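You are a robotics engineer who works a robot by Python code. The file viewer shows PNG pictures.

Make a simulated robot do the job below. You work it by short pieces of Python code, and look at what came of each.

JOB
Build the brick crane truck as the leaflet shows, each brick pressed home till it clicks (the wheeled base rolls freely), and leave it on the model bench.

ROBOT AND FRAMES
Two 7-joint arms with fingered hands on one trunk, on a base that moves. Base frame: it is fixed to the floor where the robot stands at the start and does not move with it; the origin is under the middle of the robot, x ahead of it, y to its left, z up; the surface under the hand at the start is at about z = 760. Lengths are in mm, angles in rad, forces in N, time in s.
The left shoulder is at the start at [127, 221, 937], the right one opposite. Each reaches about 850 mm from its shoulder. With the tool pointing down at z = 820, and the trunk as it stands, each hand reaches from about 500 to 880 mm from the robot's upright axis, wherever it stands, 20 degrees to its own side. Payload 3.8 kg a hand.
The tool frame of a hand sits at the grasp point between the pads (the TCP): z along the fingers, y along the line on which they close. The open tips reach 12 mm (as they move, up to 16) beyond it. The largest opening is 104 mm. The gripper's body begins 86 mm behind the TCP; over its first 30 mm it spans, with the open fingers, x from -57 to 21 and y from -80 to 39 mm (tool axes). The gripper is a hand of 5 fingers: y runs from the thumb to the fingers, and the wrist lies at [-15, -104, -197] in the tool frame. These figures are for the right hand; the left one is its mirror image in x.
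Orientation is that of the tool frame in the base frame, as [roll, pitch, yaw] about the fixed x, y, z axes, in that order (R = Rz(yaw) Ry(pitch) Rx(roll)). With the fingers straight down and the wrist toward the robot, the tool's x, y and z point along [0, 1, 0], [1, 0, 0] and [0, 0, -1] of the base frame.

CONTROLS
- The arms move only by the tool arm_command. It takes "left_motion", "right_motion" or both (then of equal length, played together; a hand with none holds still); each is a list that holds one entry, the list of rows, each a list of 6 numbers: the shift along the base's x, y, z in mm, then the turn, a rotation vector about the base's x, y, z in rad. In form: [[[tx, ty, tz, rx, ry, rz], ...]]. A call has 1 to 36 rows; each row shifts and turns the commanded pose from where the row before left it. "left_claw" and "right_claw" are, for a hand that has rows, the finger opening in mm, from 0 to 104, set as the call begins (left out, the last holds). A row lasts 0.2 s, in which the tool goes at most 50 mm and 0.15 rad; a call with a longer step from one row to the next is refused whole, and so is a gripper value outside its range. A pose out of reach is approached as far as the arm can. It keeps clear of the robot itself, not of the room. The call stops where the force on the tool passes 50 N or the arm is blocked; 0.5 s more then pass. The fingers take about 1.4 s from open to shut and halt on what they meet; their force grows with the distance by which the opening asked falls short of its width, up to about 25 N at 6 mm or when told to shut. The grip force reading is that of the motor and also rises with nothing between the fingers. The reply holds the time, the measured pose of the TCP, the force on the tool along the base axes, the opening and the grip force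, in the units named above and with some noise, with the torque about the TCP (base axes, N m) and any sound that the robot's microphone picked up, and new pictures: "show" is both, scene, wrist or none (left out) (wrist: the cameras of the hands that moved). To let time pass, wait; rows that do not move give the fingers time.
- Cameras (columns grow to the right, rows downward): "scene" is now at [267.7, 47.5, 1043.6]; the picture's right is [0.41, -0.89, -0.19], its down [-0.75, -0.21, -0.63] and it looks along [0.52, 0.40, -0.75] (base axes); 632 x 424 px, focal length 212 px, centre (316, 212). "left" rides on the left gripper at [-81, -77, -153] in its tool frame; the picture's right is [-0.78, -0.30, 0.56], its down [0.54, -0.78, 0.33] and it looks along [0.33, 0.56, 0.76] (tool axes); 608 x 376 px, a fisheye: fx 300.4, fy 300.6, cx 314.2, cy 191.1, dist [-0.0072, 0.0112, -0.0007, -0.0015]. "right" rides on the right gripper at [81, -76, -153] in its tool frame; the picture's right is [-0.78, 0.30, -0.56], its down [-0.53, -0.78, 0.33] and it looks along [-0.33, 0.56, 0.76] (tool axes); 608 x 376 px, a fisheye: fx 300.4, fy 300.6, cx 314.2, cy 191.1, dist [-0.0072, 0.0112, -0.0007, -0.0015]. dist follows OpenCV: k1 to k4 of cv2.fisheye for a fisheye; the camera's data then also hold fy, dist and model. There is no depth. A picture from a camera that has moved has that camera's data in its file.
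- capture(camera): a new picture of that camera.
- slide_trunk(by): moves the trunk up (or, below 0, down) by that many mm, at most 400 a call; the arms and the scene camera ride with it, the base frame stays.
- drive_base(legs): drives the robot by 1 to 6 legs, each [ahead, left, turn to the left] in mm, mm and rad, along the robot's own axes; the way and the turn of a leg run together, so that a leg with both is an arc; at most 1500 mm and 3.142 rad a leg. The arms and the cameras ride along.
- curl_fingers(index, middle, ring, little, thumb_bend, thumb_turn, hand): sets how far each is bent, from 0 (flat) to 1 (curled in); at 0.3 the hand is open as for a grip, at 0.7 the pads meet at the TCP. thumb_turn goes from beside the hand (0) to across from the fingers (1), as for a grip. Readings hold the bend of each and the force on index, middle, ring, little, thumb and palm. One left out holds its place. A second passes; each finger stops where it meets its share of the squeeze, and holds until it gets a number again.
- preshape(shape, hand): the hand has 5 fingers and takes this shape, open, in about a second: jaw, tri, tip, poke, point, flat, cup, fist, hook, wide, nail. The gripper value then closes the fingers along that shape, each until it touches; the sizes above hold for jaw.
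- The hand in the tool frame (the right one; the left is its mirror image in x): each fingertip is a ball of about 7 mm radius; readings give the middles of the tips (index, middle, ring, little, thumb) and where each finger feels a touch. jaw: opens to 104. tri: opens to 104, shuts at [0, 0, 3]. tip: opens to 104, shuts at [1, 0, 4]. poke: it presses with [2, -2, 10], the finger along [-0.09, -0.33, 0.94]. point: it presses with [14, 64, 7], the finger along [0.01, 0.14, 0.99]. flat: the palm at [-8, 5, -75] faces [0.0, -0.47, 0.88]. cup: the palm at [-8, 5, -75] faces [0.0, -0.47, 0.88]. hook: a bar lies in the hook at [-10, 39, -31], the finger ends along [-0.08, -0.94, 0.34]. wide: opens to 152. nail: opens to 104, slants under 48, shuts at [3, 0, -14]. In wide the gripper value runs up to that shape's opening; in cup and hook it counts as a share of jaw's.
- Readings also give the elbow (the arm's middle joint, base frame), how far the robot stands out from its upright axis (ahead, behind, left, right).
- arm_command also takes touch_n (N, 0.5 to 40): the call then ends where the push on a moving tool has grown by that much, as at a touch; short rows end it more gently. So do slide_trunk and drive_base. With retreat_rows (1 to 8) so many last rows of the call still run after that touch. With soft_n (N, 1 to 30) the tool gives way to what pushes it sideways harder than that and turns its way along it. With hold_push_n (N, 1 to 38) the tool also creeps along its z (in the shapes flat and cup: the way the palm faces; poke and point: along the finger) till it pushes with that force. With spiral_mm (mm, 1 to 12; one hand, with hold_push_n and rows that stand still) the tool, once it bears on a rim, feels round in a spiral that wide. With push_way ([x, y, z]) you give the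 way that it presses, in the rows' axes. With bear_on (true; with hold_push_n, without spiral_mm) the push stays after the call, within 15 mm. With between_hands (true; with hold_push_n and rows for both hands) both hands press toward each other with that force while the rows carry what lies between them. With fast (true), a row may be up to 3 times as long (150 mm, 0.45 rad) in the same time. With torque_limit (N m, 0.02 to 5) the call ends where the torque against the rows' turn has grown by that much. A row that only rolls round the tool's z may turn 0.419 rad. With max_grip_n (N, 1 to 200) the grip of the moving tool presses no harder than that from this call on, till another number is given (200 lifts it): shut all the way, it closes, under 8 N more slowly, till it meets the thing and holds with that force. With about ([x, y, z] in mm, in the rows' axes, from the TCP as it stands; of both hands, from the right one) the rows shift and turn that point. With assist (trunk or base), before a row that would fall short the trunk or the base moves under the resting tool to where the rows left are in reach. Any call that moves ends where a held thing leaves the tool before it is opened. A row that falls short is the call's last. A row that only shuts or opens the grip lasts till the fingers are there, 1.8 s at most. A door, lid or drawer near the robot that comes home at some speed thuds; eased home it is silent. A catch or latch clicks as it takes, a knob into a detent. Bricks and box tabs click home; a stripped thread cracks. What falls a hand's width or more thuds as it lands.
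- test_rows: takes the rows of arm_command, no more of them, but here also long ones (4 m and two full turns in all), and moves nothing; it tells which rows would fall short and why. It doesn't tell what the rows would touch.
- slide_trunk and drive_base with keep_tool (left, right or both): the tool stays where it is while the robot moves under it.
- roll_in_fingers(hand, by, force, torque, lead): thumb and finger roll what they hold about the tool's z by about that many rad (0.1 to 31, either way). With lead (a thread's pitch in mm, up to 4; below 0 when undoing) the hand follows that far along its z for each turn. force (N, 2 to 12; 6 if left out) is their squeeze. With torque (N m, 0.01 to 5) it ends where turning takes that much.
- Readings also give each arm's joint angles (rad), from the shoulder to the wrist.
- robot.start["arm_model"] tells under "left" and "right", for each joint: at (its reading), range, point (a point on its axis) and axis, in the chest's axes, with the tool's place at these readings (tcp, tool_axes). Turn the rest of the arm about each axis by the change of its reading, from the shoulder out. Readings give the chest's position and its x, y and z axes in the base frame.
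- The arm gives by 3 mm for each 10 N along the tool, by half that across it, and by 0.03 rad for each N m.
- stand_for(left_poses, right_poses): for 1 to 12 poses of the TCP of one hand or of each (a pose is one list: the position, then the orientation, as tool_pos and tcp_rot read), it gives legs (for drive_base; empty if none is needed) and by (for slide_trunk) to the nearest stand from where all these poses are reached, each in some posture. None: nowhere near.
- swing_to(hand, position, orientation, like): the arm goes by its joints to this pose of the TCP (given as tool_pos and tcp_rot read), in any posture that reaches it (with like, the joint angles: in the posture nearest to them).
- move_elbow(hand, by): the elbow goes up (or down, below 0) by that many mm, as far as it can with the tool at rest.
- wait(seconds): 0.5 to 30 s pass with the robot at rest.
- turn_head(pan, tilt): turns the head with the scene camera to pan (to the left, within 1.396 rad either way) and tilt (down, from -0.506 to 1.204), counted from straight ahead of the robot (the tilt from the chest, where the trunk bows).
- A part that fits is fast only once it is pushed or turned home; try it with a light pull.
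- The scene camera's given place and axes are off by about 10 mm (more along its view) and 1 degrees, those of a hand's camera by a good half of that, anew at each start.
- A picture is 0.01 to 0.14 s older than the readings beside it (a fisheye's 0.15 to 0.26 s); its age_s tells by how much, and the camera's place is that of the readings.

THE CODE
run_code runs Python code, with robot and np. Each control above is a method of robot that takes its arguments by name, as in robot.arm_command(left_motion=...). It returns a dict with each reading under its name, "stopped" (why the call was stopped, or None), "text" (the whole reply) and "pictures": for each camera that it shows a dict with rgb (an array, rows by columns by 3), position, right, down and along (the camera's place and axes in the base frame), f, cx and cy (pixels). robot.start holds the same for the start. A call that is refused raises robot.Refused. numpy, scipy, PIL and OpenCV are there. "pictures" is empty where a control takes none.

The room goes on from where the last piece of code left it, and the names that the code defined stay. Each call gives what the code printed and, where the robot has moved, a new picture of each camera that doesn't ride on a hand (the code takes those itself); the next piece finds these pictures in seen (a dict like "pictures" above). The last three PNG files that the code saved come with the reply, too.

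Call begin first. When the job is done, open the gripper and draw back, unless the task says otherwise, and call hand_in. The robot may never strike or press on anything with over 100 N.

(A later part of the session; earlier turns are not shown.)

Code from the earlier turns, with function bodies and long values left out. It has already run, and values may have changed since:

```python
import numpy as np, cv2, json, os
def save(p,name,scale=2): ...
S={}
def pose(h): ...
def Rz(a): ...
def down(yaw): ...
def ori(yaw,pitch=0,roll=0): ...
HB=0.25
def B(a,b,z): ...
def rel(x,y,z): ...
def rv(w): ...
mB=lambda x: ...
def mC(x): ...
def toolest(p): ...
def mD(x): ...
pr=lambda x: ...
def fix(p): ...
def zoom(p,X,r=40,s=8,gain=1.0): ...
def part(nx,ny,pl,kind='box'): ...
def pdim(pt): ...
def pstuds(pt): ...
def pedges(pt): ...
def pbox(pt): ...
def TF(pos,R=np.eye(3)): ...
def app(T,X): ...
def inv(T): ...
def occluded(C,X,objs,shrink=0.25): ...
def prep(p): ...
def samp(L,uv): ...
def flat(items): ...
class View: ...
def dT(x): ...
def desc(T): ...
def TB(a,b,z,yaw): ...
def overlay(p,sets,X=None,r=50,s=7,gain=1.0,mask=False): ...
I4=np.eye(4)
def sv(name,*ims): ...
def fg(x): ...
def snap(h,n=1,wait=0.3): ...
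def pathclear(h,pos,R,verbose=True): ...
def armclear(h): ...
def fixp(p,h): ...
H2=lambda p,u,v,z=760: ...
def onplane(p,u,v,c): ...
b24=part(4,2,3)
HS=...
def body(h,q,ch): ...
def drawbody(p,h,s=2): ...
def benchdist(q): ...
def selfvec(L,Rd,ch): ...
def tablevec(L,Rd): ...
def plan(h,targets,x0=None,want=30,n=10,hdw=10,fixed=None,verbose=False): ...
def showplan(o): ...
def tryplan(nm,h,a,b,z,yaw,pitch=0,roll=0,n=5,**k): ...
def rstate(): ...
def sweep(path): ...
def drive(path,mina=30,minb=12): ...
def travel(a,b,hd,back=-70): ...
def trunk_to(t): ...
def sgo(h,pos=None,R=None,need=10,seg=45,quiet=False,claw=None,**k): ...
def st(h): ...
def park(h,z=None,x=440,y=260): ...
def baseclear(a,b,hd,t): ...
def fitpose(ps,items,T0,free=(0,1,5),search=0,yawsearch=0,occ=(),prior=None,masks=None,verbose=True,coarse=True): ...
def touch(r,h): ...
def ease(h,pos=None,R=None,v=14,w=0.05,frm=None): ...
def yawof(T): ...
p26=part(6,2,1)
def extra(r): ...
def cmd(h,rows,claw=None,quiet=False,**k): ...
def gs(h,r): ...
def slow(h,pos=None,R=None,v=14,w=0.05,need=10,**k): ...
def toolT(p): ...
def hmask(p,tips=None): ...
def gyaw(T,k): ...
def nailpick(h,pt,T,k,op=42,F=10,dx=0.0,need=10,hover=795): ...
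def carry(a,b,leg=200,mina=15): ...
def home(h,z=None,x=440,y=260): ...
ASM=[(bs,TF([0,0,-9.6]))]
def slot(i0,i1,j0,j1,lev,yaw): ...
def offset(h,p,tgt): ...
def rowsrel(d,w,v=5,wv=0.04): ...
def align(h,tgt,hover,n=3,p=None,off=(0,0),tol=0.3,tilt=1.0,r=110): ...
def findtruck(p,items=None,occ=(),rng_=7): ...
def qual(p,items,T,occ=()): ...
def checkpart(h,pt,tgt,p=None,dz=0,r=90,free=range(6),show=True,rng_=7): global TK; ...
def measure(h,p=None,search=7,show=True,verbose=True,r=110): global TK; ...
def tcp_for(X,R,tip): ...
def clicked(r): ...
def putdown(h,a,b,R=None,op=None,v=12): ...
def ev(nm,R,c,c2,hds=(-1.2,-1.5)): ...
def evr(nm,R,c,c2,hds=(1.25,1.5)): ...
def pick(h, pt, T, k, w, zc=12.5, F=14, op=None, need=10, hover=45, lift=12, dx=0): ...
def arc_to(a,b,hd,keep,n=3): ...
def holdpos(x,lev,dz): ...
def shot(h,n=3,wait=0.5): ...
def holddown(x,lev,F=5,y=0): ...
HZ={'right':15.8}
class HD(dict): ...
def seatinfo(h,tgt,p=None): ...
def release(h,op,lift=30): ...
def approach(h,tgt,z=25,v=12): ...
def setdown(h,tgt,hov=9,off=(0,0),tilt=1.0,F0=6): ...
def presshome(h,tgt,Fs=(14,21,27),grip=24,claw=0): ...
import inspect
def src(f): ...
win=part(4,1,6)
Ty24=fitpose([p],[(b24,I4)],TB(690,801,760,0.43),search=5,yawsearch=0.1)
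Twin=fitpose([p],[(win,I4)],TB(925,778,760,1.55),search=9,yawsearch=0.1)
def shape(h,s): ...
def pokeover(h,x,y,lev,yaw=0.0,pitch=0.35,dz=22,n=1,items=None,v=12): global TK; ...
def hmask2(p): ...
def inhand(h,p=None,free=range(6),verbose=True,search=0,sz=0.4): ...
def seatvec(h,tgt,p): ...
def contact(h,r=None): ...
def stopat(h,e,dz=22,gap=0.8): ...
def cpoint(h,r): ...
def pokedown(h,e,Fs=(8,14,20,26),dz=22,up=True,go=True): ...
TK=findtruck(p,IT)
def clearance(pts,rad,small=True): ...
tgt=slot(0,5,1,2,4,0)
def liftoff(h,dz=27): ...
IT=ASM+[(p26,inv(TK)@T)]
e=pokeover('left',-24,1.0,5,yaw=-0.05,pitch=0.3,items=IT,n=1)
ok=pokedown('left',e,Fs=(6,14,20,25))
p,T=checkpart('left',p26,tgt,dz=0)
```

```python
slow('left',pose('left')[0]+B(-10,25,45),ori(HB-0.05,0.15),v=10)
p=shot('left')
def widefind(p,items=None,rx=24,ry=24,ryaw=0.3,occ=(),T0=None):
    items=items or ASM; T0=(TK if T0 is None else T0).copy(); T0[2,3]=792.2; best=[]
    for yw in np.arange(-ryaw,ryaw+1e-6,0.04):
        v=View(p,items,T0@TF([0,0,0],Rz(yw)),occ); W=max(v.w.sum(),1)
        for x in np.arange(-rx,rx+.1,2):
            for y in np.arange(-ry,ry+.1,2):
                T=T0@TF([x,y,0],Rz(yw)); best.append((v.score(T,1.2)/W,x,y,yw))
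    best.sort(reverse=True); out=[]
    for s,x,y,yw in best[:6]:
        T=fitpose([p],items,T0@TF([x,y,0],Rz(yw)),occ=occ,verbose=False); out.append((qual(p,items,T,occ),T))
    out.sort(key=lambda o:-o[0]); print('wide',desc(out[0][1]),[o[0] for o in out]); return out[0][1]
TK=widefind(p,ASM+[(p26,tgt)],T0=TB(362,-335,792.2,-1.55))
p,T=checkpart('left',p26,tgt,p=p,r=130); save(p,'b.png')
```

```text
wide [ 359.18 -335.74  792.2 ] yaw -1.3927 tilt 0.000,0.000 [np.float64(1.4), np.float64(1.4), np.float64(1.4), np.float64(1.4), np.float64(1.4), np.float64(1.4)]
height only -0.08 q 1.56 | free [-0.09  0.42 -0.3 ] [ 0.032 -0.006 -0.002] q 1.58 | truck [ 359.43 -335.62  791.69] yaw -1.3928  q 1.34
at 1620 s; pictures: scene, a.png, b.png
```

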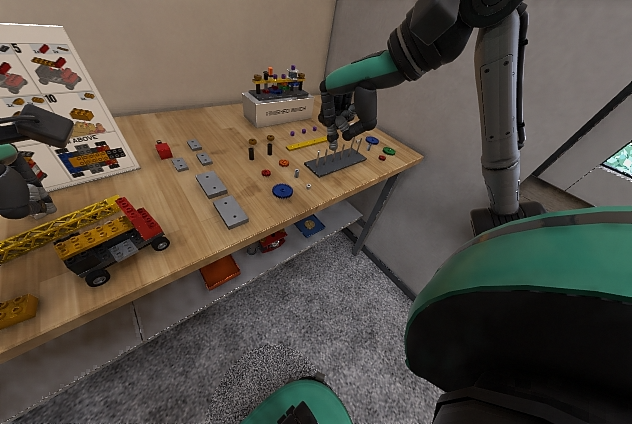

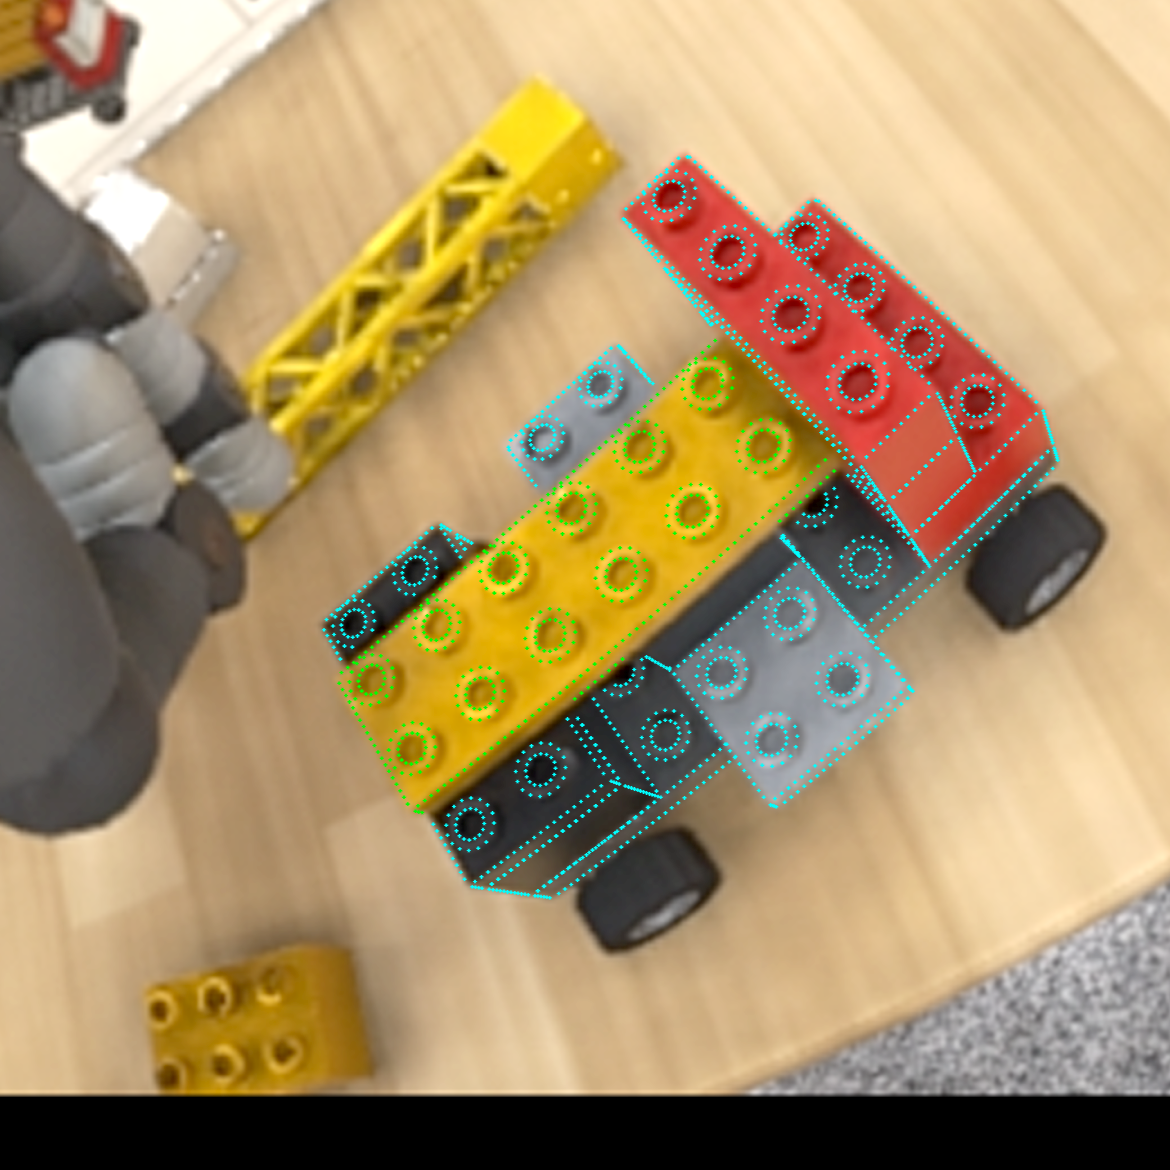

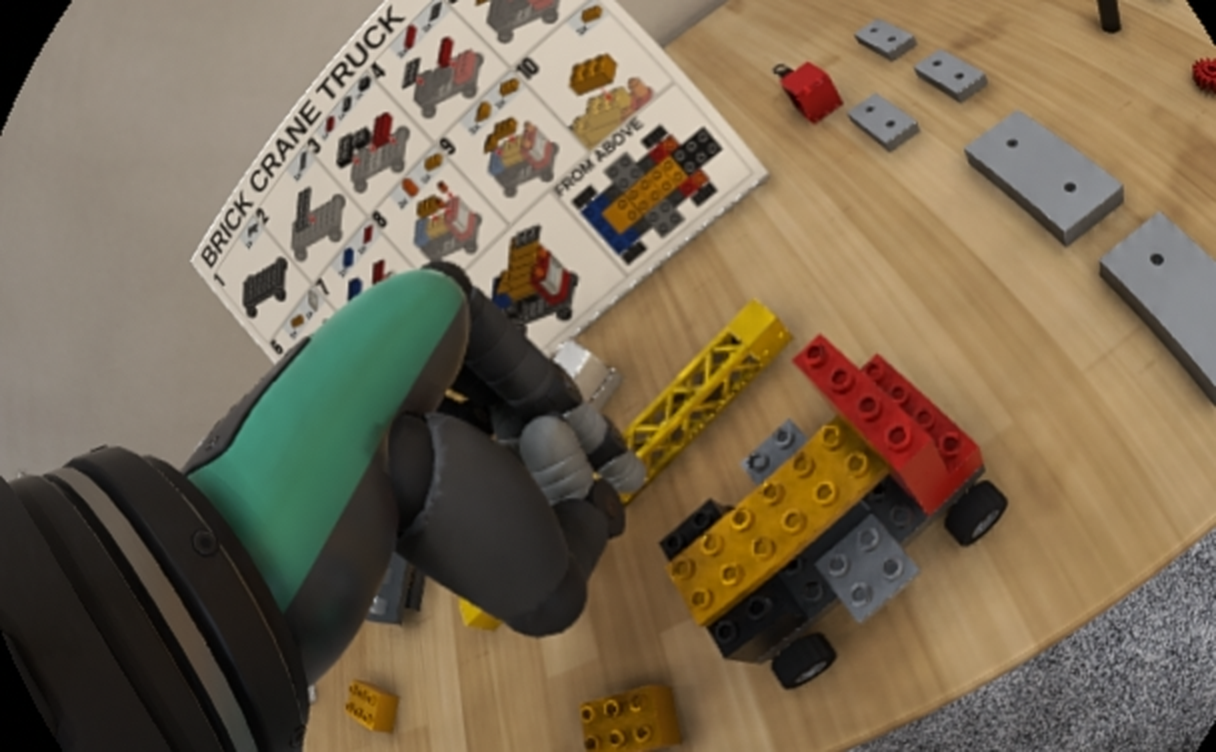

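```python
_findtruck0=findtruck
def findtruck(p,items=None,occ=(),rng_=7):
    it=items or ASM; T=_findtruck0(p,items,occ,rng_); q=qual(p,it,T,occ)
    if q<0.92:
        T2=widefind(p,it,occ=occ); T2=fitpose([p],it,T2,free=(0,1,2,5),occ=occ,prior=lambda T:4*(T[2,3]-792.2)**2/0.25,verbose=False,coarse=False); q2=qual(p,it,T2,occ)
        if q2>q: T,q=T2,q2
        if q<0.8: raise RuntimeError(f'truck lost, q {q}')
    return T
ps=[p]
slow('left',app(TK,[-10,25,62]),ori(HB+0.35,0.6),v=12); ps.append(shot('left')); _=checkpart('left',p26,tgt,p=ps[-1])
sv('b.png',zoom(ps[-1],app(TK,[-16,-16,26]),80,6,1.5))
slow('left',app(TK,[-50,10,70]),ori(HB-0.9,0.3),v=12,w=0.07); ps.append(shot('left')); _=checkpart('left',p26,tgt,p=ps[-1])
```

```text
height only 0.03 q 1.27 | free [ 0.61 -0.48  0.53] [ 0.009 -0.004 -0.007] q 1.29 | truck [ 357.75 -336.4   791.49] yaw -1.3904  q 1.32
height only -0.01 q 1.75 | free [-0.26 -0.11  0.37] [0.02  0.003 0.   ] q 1.77 | truck [ 359.2  -334.99  792.57] yaw -1.3898  q 1.37
at 1630 s; pictures: scene, b.png, a.png
```

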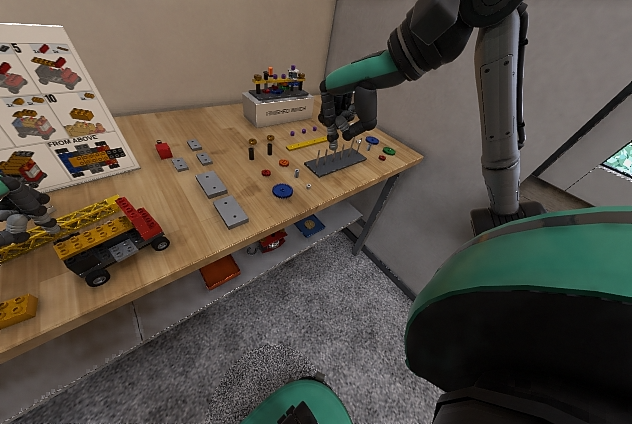

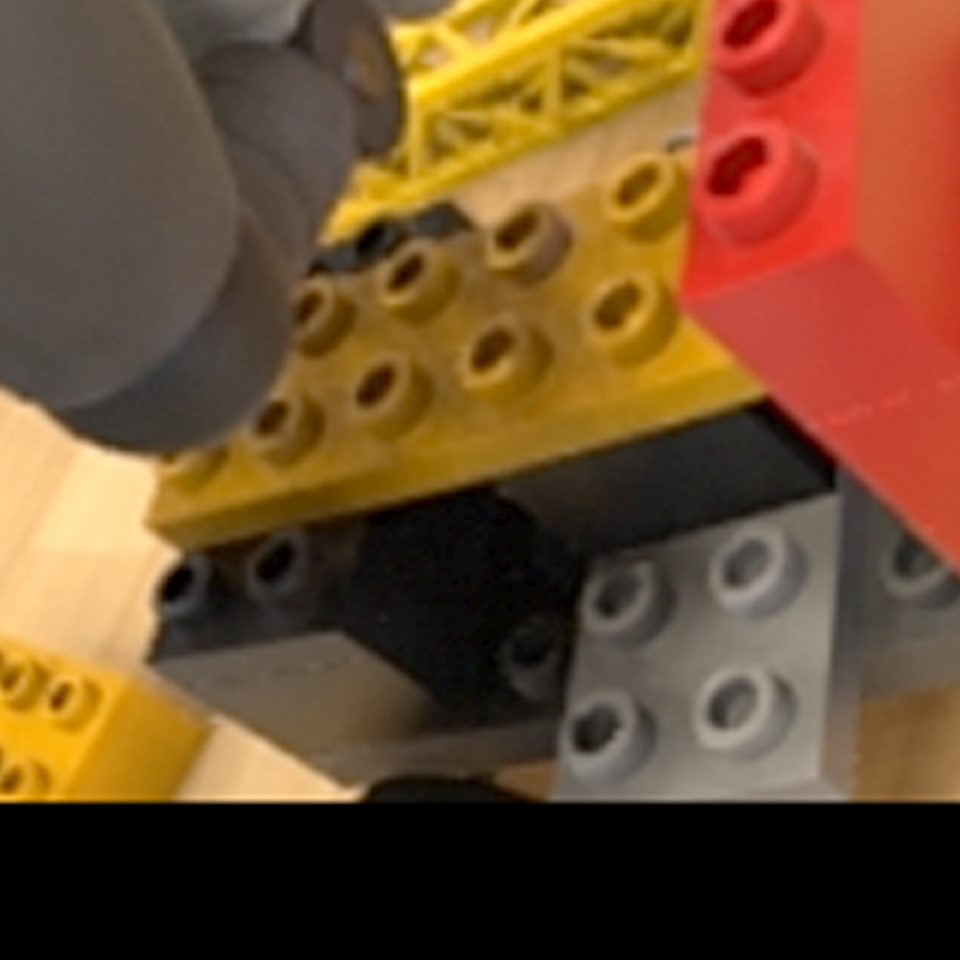

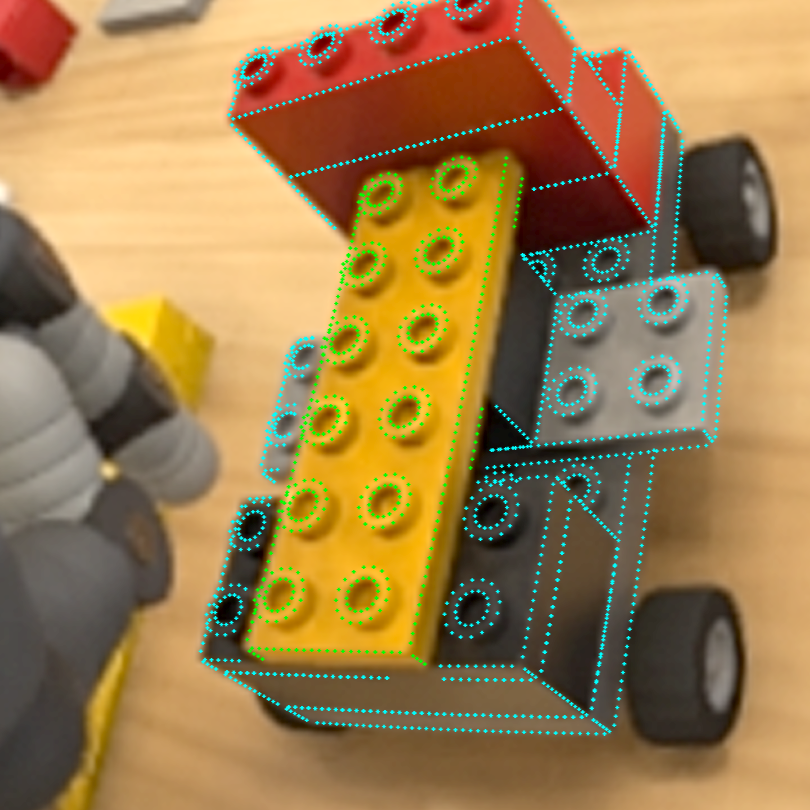

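```python
ASM.append((p26,tgt))
def liftoff(h,dz=30):
    cmd(h,[[0,0,3,0,0,0]]*3+rowsrel(np.array([0,0,float(dz)-6]),np.zeros(3),v=7),quiet=True)
def pokedown(h,e,Fs=(8,14,20,26),dz=22,up=True,go=True,zmin=None):
    o='left' if h=='right' else 'right'; tipz=lambda: app(inv(TK),pose(h)[0]+pose(h)[1]@np.array(S[h+'_fingertips'][0]))
    if go:
        zmin=tipz()[2]+e[2]-dz+1.5
        cmd(h,rowsrel(e+[0,0,-(dz-15)],np.zeros(3),v=4),quiet=True)
        cmd(h,[[0,0,-1,0,0,0]]*12,touch_n=1.5,quiet=True)
    ok=False
    for F in Fs:
        r=cmd(h,[[0]*6]*6,hold_push_n=F,push_way=[0,0,-1],quiet=True); c=cpoint(h,r); tp=tipz()
        print('    F',r.get(h+'_mean force'),'tip',tp.round(1),'contact',None if c is None else c.round(1),'other F',r.get(o+'_mean force'),'tip in tool',S[h+'_fingertips'][0])
        if clicked(r): ok=True; break
        if zmin is not None and tp[2]<zmin-2: print('too deep'); break
    if up: liftoff(h)
    return ok
e=pokeover('left',-16,1.0,5,yaw=0.1,pitch=0.2,n=1)
print(pokedown('left',e,Fs=(6,15,24)))
p,T=checkpart('left',p26,tgt,show=False) if False else (measure('left'),None)
```

```text
tip err [ 0.4 -1.  -0.5] [ 358.55 -336.2   791.76] yaw -1.3905  1.24
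    F [0.34, -0.17, 5.02] tip [-15.8   0.1  40.5] contact [-12.5   3.9  33. ] other F [-0.04, 0.06, 0.0] tip in tool [-2.2, 1.7, 2.6]
    F [1.11, 0.2, 12.43] tip [-14.9   0.2  39.1] contact [-11.6   4.   31.3] other F [-0.23, 0.02, 0.3] tip in tool [-2.2, 1.7, 2.6]
    F [0.21, 0.06, 22.12] tip [-14.3  -0.6  39.4] contact [-12.    3.3  31.3] other F [-0.15, -0.13, 0.0] tip in tool [-2.2, 1.7, 2.6]
False
truck [ 359.2  -335.86  791.24] yaw -1.3915 tilt 0.000,0.000 q 1.27
at 1646 s; pictures: scene, a.png
```

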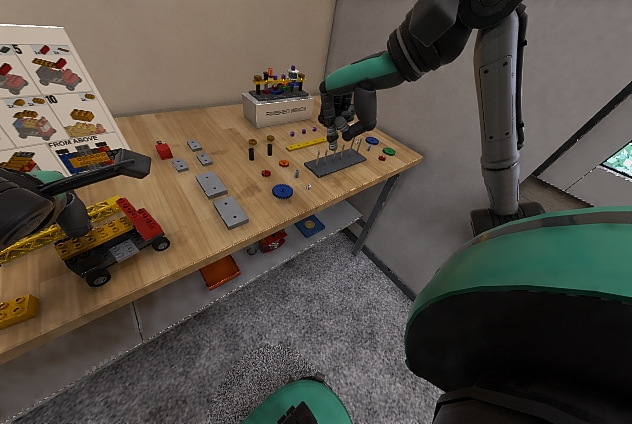

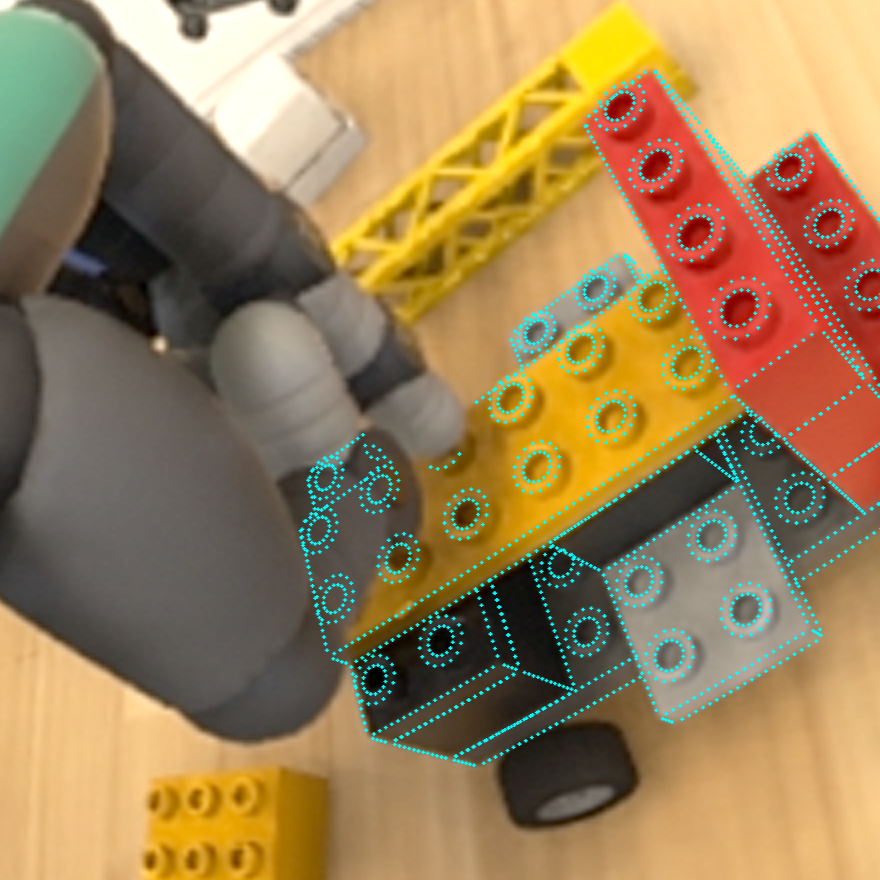

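```python
slow('left',B(350,-290,905),down(HB-0.3),v=14); shape('left','tri'); cmd('left',[[0]*6]*3,claw=48,quiet=True)
o=plan('left',[(np.r_[Ty24[:2,3],777],down(gyaw(Ty24,-1)))],fixed={2:0.0,3:140},n=5); [showplan(x) for x in o[:3]]
print('window')
for h in ('left','right'):
  for k in (0,1,-1,2):
    R=down(gyaw(Twin,k)); sg=1 if h=='right' else -1
    L=np.array([np.r_[Twin[:2,3],794]+R@(np.array(c,float)*[sg,1,1]) for c,r in HS]); c=clearance(L,np.array([r for _,r in HS])); print(h,k,round(c.min()),c.argmin())
```

```text
cost 0 err 0.0 clear [(56, 31)] base 22 stand [ 37.92 697.98   0.   140.  ] q [ 1.39  0.54 -1.05  1.21  1.5  -1.15 -0.66]
  cost 0 err 0.0 clear [(56, 31)] base 51 stand [  8.84 795.05   0.   140.  ] q [ 1.28  0.03 -0.51  0.9   0.9  -1.34 -0.75]
  cost 0 err 0.0 clear [(56, 31)] base 45 stand [ 15.11 539.34  -0.   140.  ] q [ 1.29  0.54 -0.58  0.9   1.35 -1.44 -1.08]
window
left 0 -52 7
left 1 -78 0
left -1 9 10
left 2 1 3
right 0 1 5
right 1 -79 0
right -1 9 9
right 2 -55 7
at 1651 s; pictures: scene
```

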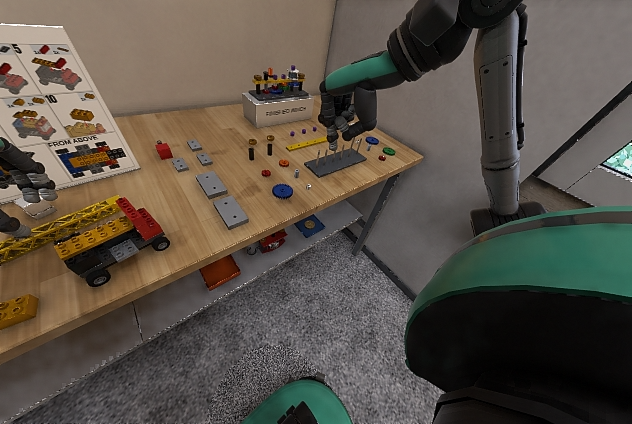

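```python
home('right',z=1120,x=400,y=280)
slow('left',B(345,-260,880),down(HB-1.14),v=14,w=0.08); st('left')
drive([(-206,720,0)]); st('left')
print(sweep([(5,720,0)]))
drive([(5,720,0)]); st('left'); st('right')
slow('left',np.r_[Ty24[:2,3],840],v=14); st('left')
HZ.pop('left',None)
Th=pick('left',b24,Ty24,-1,32,zc=12.5); st('left')
```

```text
right [ 193.61 -630.6  1119.9 ] yaw 0.3982 tilt -0.002,0.003 clear (324, 5) F [-0.4, -0.3, -0.2] open 0.1 grip 0.1 q [ 1.61  1.27 -0.38  2.08  1.75 -1.86  0.41]
left [ 342.78 -260.19  879.5 ] yaw -1.1428 tilt -0.003,0.002 clear (246, 33) F [-0.1, -0.1, -0.2] open 48.4 grip 0.0 q [ 1.16  0.58 -0.62  1.77  1.27 -1.52 -0.32]
stand [-199.2   724.3    -0.02  143.  ] sweep 266 86
left [354.07 805.03 879.3 ] yaw -1.1548 tilt -0.004,0.003 clear (193, 32) F [0.5, 0.1, 0.1] open 48.4 grip 0.0 q [ 1.16  0.58 -0.62  1.77  1.27 -1.52 -0.32]
(55, 133)
stand [  0.51 720.68  -0.01 143.  ] sweep 55 133
left [553.79 803.05 879.2 ] yaw -1.1538 tilt -0.006,0.002 clear (155, 31) F [-0.9, -0.6, 1.0] open 48.4 grip 0.0 q [ 1.16  0.58 -0.62  1.77  1.27 -1.52 -0.32]
right [ 398.44  433.91 1119.4 ] yaw 0.3852 tilt -0.001,0.002 clear (171, 32) F [0.0, 0.0, -0.6] open 0.1 grip 0.0 q [ 1.61  1.27 -0.38  2.08  1.75 -1.86  0.41]
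left [692.2  800.22 839.8 ] yaw -1.1538 tilt -0.006,0.002 clear (89, 31) F [-0.3, -0.2, -0.3] open 48.4 grip 0.1 q [ 1.41  0.28 -0.69  0.96  1.22 -1.4  -0.74]
fit [691.15 800.45 760.  ] yaw 0.4273 tilt 0.000,0.000 q [1.4] n [389]
t1675.8 [690.3 801.2 775.7] F[-0.12,-0.07,0.07] M[0.0,-0.01,-0.01] open 26.1 ff[7.6,6.3,13.6] touch [[-7.9,14.3,4.2],[8.7,15.1,4.0],[-0.4,-17.7,3.5]] 
in hand [ 1.57 -1.65 15.39] change [ 0.31 -0.26 -0.  ] [-0.008 -0.011  0.002] q 1.25 | world [690.39 802.17 772.69] yaw 0.4171 tilt -0.008,-0.011
left [689.75 800.33 788.2 ] yaw -1.1378 tilt 0.003,-0.002 clear (58, 31) F [-0.6, 0.1, 0.3] open 26.1 grip 14.3 q [ 1.32  0.29 -0.69  0.97  1.19 -1.32 -0.77]
at 1679 s; pictures: scene, a.png
```

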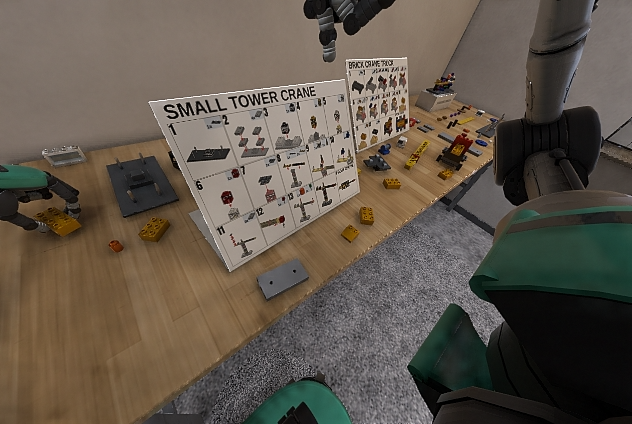

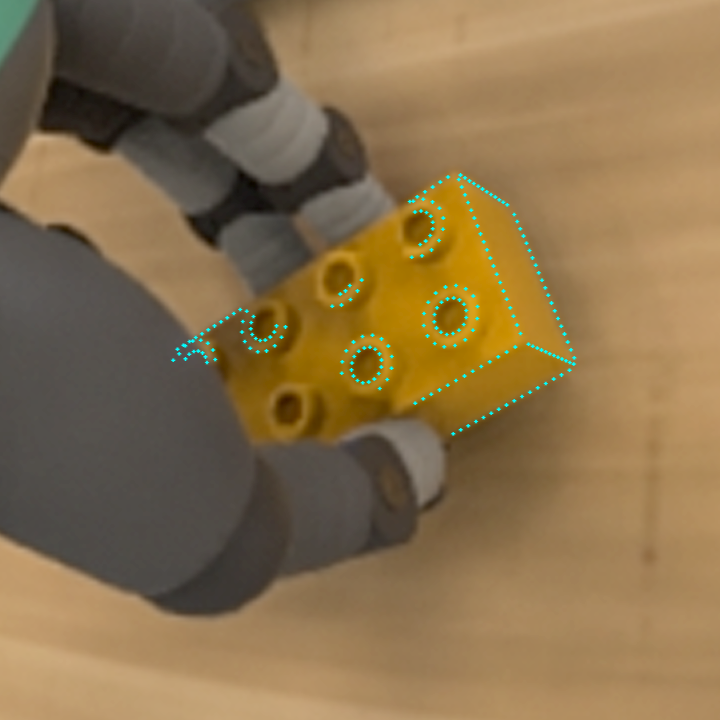

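```python
exec(inspect.getsource(hmask).replace('608-P[:,0]','np.where(P[:,0]>600,0,624-P[:,0])'))
exec(inspect.getsource(hmask2).replace('608-PALM[:,0]','np.where(PALM[:,0]>600,0,624-PALM[:,0])'))
slow('left',B(685,800,830),v=8)
slow('left',B(565,800,862),down(HB-0.5),v=12,w=0.04); p,T=inhand('left')
carry(-205,720); slow('left',B(355,800,862),down(HB+0.15),v=8,w=0.04); st('left')
print(sweep([(-205,-370,0)]))
carry(-205,-370,leg=400); st('left')
tgt=slot(2,5,1,2,5,0)
p=measure('left',search=14)
```

```text
in hand [ 1.4  -2.01 15.41] change [-0.17  0.35 -0.02] [ 0.008  0.003 -0.01 ] q 1.23 | world [563.77 803.49 846.42] yaw 1.0458 tilt 0.002,-0.010
stand [-203.49  718.79   -0.01  143.  ]
left [352.89 800.79 865.  ] yaw 0.1492 tilt -0.004,0.001 clear (206, 31) F [-0.2, -0.9, 0.1] open 24.5 grip 13.9 q [ 1.12  0.44 -0.77  1.97  0.42 -1.86  0.98]
(261, 78)
stand [-209.12 -367.9    -0.01  143.  ]
left [ 351.34 -284.88  864.3 ] yaw 0.1412 tilt -0.001,0.001 clear (241, 31) F [-0.2, 0.6, 0.1] open 25.5 grip 13.8 q [ 1.12  0.44 -0.77  1.97  0.42 -1.86  0.98]
in hand [ 1.17 -1.88 15.39] change [-0.23 -0.13  0.03] [-0.007 -0.001  0.014] q 1.31 | world [ 349.48 -284.32  847.78] yaw 1.7006 tilt -0.004,-0.004
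truck [ 358.66 -336.74  791.99] yaw -1.3917 tilt 0.000,0.000 q 1.44
at 1702 s; pictures: scene, a.png
```

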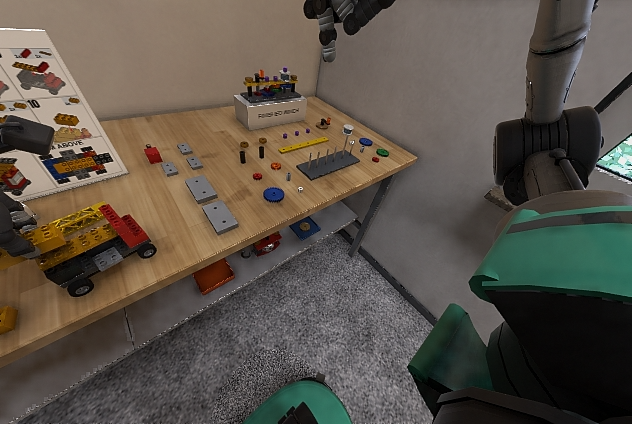

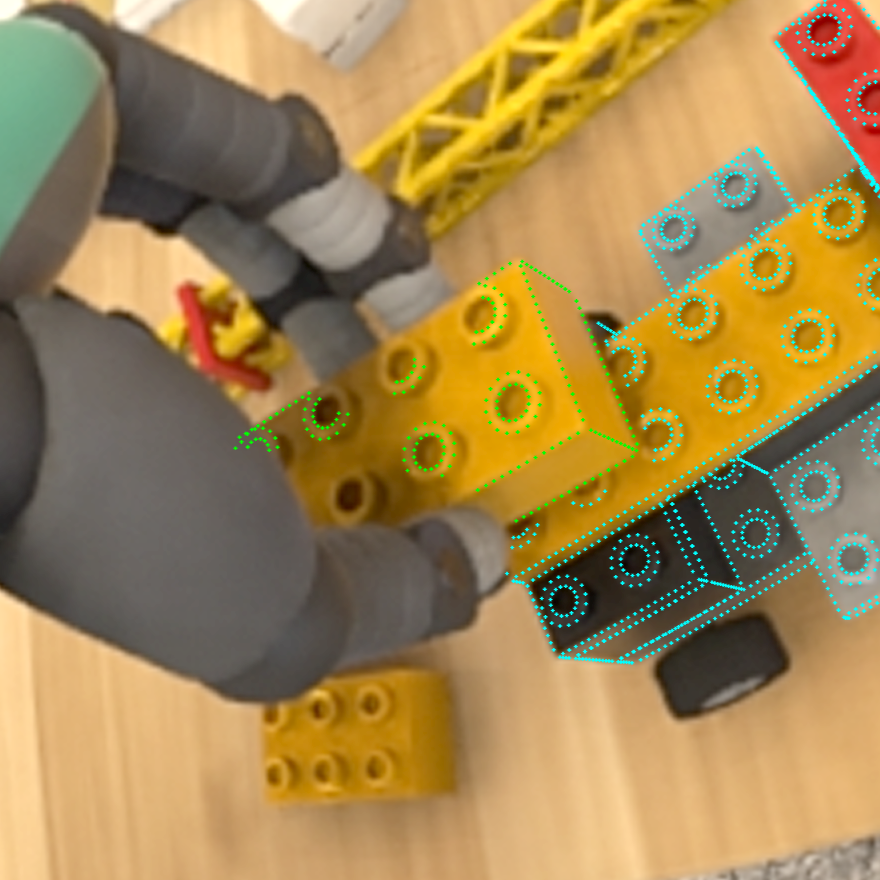

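```python
p,d,w=align('left',tgt,16,n=1,p=p,off=(-12,0),tol=0.5)
p,d,w=align('left',tgt,9,n=1,p=p,off=(-3,0),tol=0.5)
p,d,w=align('left',tgt,6.5,n=2,p=p,off=(-0.3,0),tol=0.35)
r=cmd('left',[[d[0],d[1],-0.4,0,0,w[2]]]+[[0,0,-0.6,0,0,0]]*10,touch_n=2)
r=cmd('left',[[0]*6]*5,hold_push_n=6,push_way=[0,0,-1])
p=measure('left'); seatvec('left',tgt,p)
```

```text
err [  7.04 -40.61  -7.79] [-0.005  0.003  0.049] truck [ 358.66 -336.74  791.99] yaw -1.3917 ti inhand [ 1.17 -1.88 15.39]
  err [-0.38 -0.    0.36] [ 0.005 -0.006  0.01 ] truck [ 358.5  -335.6   791.59] yaw -1.3904 ti inhand [ 1.04 -2.01 15.4 ]
  err [ 1.24 -8.86 -6.64] [ 0.005 -0.006  0.01 ] truck [ 358.5  -335.6   791.59] yaw -1.3904 ti inhand [ 1.04 -2.01 15.4 ]
  err [ 0.34 -0.52 -0.19] [-0.012 -0.005 -0.013] truck [ 358.42 -335.52  792.46] yaw -1.3881 ti inhand [ 1.58 -2.05 15.39]
  err [ 0.83 -3.17 -2.69] [-0.012 -0.005 -0.013] truck [ 358.42 -335.52  792.46] yaw -1.3881 ti inhand [ 1.58 -2.05 15.39]
  err [ 0.72 -0.25  0.66] [-0.001 -0.002  0.005] truck [ 359.05 -336.2   791.73] yaw -1.3920 ti inhand [ 1.48 -2.1  15.39]
  err [-0.39 -0.34 -0.97] [-0.006 -0.001  0.005] truck [ 358.4  -336.28  792.07] yaw -1.3906 ti inhand [ 1.59 -2.05 15.39]
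t1711.9 [ 360.9 -336.4  842.8] F[-0.7,-0.1,2.0] M[0.0,0.03,-0.01] open 25.1 ff[7.1,5.9,13.2] touch [[-9.5,14.3,4.0],[9.6,14.7,3.9],[0.4,-17.0,3.2]] TOUCHSTOP
t1713.1 [ 361.4 -338.1  842.7] F[0.77,0.56,3.77] M[-0.01,0.0,0.0] open 25.6 ff[8.2,6.2,14.3] touch [[-8.9,14.1,4.3],[7.4,14.1,4.2],[-1.3,-17.2,2.1]] 
in hand [ 1.39 -1.46 15.37] change [-0.19 -0.59  0.03] [-0.016 -0.005  0.   ] q 1.2 | world [ 359.56 -337.05  827.01] yaw 1.7542 tilt -0.020,-0.008
truck [ 359.07 -337.55  792.22] yaw -1.3916 tilt 0.000,0.000 q 1.25
  d (to target) bench [-0.48 -0.49 -2.79] sight [ 0.34  0.5  -0.79] rot [-0.011  0.018 -0.004]
   if proud 0: lateral needed [-1.69 -2.27] depth err 3.52
   if proud 3.6: lateral needed [-0.13  0.02] depth err -1.02
   if proud 4.4: lateral needed [0.22 0.53] depth err -2.03
at 1714 s; pictures: scene, a.png
```

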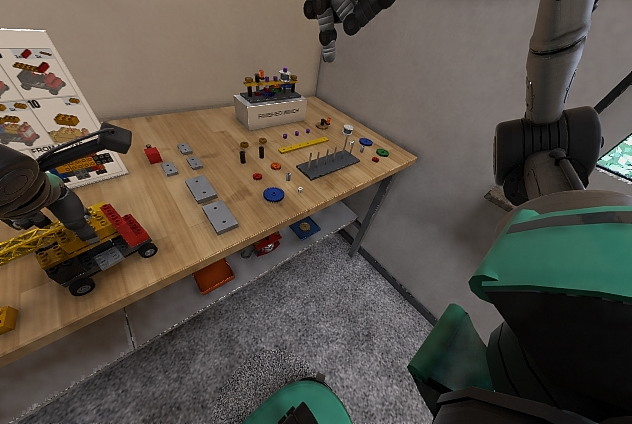

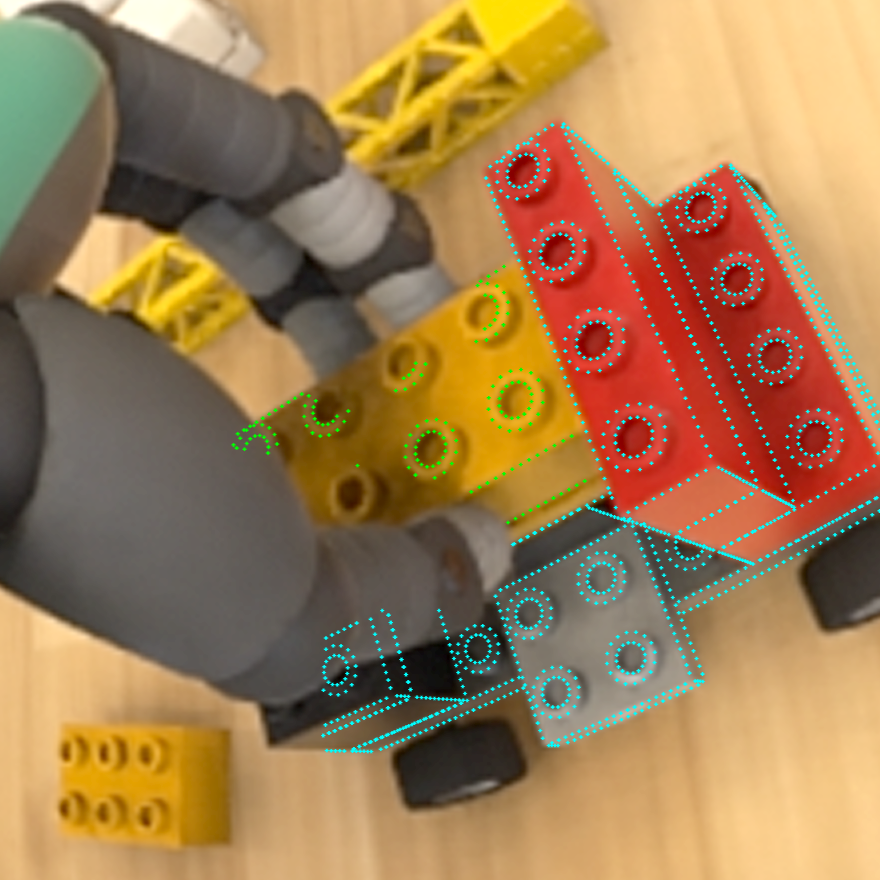

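```python
ok=presshome('left',tgt,Fs=(14,20,25,29),grip=25); print(ok)
```

```text
t1714.6 [ 361.1 -338.1  842.7] F[0.19,-0.08,5.41] M[0.01,0.0,0.01] open 22.1 ff[13.7,11.5,25.4] touch [[-9.4,14.3,4.5],[9.2,14.5,3.9],[-1.4,-17.1,3.0]] 
t1716.1 [ 360.6 -338.3  841.3] F[0.31,-0.03,12.05] M[-0.01,0.01,0.02] open 22.1 ff[14.5,12.3,26.7] touch [[-10.3,14.9,4.2],[9.3,14.4,3.1],[-1.4,-17.1,3.3]] 
['heard: click']
t1717.6 [ 361.  -339.2  837.9] F[0.04,0.0,16.47] M[-0.02,0.01,-0.02] open 23.3 ff[15.0,13.9,27.1] touch [[-9.3,14.9,4.0],[8.7,15.6,2.2],[-0.8,-17.6,2.8]] 
  seat: height 0.70 cross 0.27 along sight -2.95 rot [-0.026  0.004 -0.007] truck [ 359.39 -338.44  792.07] yaw -1.3920 
True
at 1718 s; pictures: scene, a.png
```

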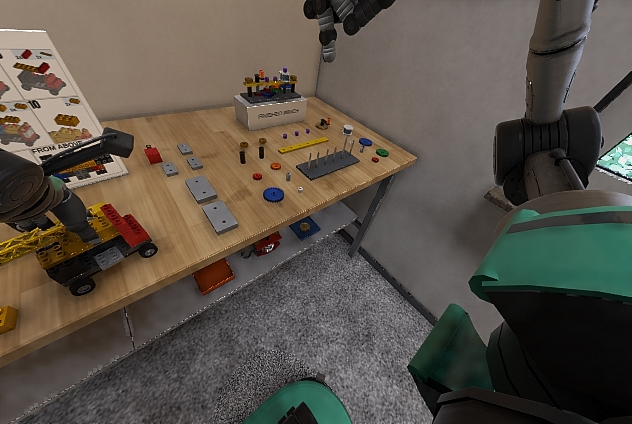

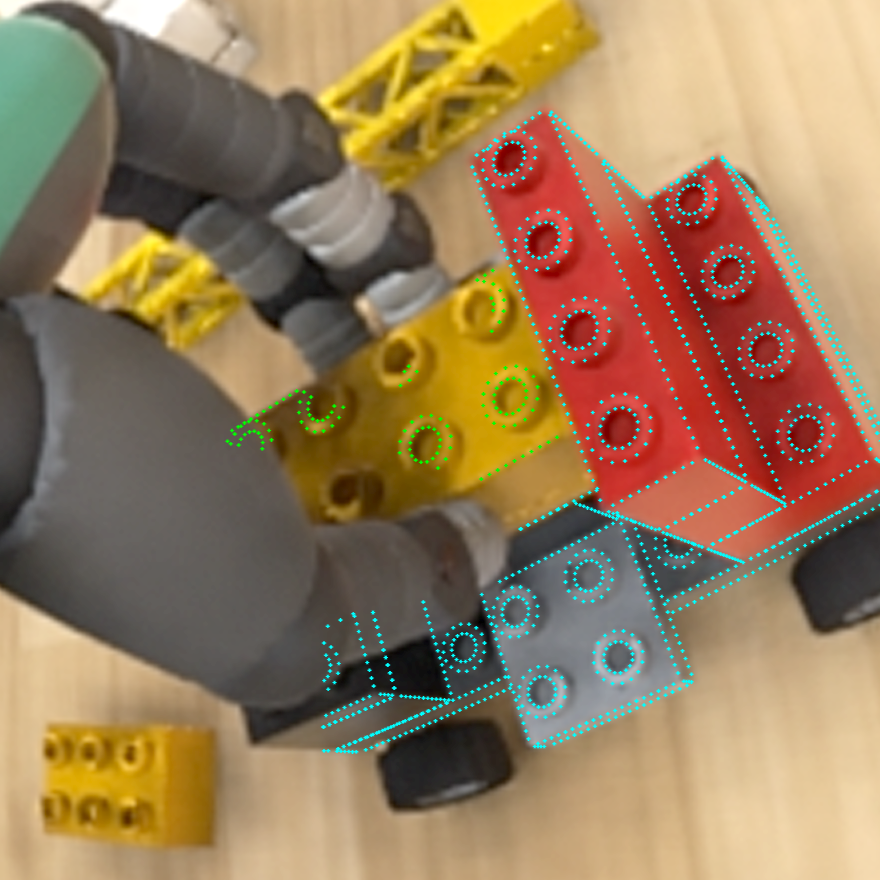

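```python
cmd('left',[[0]*6]*5,hold_push_n=1,push_way=[0,0,-1],claw=0,max_grip_n=16)
cmd('left',[[0,0,0.4,0,0,0]]+rowsrel(B(12,0,0),np.array([0,0,-0.17]),v=1.5,wv=0.02))
TK=TF(TK[:3,3]+B(12,0,0),Rz(-0.17)@TK[:3,:3])
release('left',46,lift=35)
slow('left',pose('left')[0]+B(5,25,0),v=10)
p,T=checkpart('left',b24,tgt)
```

```text
t1719.4 [ 361.6 -336.8  839.2] F[1.24,0.62,5.22] M[0.01,0.01,0.06] open 23.6 ff[9.1,7.5,15.8] touch [[-8.8,14.0,4.1],[8.9,13.8,4.4],[0.1,-16.8,3.3]] 
t1722.2 [ 372.  -337.9  839.6] F[-1.4,-0.5,-0.1] M[-0.01,0.01,0.0] open 23.7 ff[8.1,6.8,16.5] touch [[-9.1,13.2,4.1],[8.0,13.9,3.5],[-1.3,-18.4,2.7]] 
height only 0.08 q 1.48 | free [-0.39  0.17  0.49] [0.018 0.023 0.007] q 1.51 | truck [ 370.32 -336.69  792.87] yaw -1.5607  q 1.37
at 1730 s; pictures: scene, a.png
```

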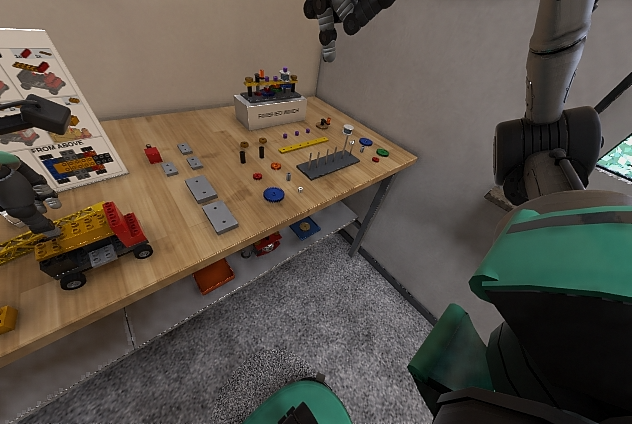

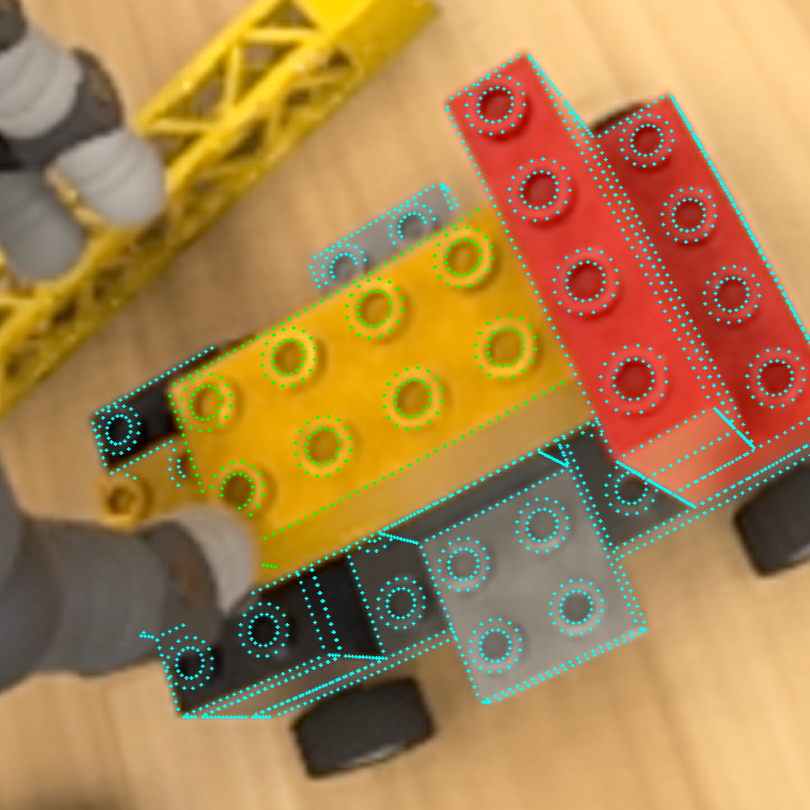

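```python
ASM.append((b24,tgt))
slow('left',pose('left')[0]+B(-20,40,60),v=18); shape('left','poke')
slow('left',rel(420,260,1080),down(HB-0.4),v=25,w=0.08); home('left',z=1130,x=360,y=300)
shape('right','tri'); cmd('right',[[0]*6]*3,claw=30,quiet=True)
o=plan('right',[(np.r_[Twin[:2,3],794],down(gyaw(Twin,-1)))],fixed={2:0.0,3:150,1:1228},x0=np.r_[350,1228,0,150,1.1,1.42,-1,1.38,2.0,-1,-0.5],want=8,n=1); [showplan(x) for x in o[:3]]
travel(350,1228,0.0); st('right'); st('left')
```

```text
left [ 154.98  -73.73 1128.7 ] yaw -0.4148 tilt 0.002,0.004 clear (446, 33) F [-0.8, -0.2, 0.3] open 0.0 grip 0.0 q [ 1.54  1.43 -0.26  2.13  1.9  -1.84  0.39]
  cost 0 err 0.0 clear [(9, 31)] base 73 stand [ 332.04 1228.      0.    150.  ] q [ 1.13  1.3  -0.95  1.53  1.22 -0.9   0.3 ]
stand [ 348.36 1227.68   -0.02  146.  ] sweep 73 78
right [ 742.05  938.49 1119.8 ] yaw 0.3782 tilt -0.000,0.003 clear (78, 5) F [-1.4, -0.7, -0.3] open 31.3 grip 0.2 q [ 1.57  1.26 -0.35  2.08  1.74 -1.86  0.41]
left [ 712.31 1520.44 1128.4 ] yaw -0.4188 tilt 0.000,0.004 clear (79, 27) F [0.3, 0.0, -0.1] open 0.0 grip 0.1 q [ 1.54  1.43 -0.26  2.13  1.9  -1.84  0.39]
at 1760 s; pictures: scene
```

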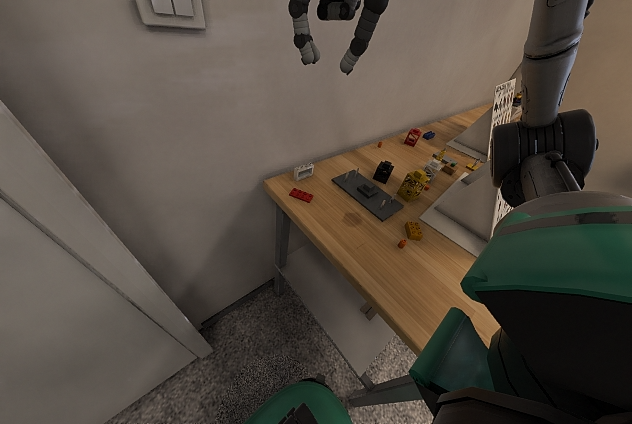

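```python
print(pathclear('right',B(860,790,1000),down(HB+0.1)))
slow('right',B(860,790,1000),down(HB+0.1),v=22,w=0.08); st('right')
slow('right',B(890,775,850),down(HB-0.05),v=16); st('right')
p=shot('right'); Twin=fitpose([p],[(win,I4)],Twin,search=5,yawsearch=0.05); save(p,'b.png')
sv('a.png',overlay(p,[([(win,I4)],Twin)],r=70,s=6,gain=1.1),zoom(p,Twin[:3,3]+[0,0,15],70,6,1.1))
```

```text
(80, 5, np.float64(0.0))
right [ 858.87  790.9  1000.1 ] yaw 0.1012 tilt 0.005,0.002 clear (83, 32) F [-0.3, 0.4, -0.6] open 31.1 grip 0.1 q [ 1.21  1.49 -0.52  1.79  1.53 -1.37  0.15]
right [890.04 776.34 849.6 ] yaw -0.0458 tilt -0.003,-0.004 clear (54, 31) F [0.7, -0.2, -0.2] open 31.1 grip 0.0 q [ 0.96  1.52 -0.7   1.8   1.32 -0.96  0.35]
fit [932.77 771.58 760.  ] yaw 1.5289 tilt 0.000,0.000 q [1.29] n [261]
at 1769 s; pictures: scene, b.png, a.png
```

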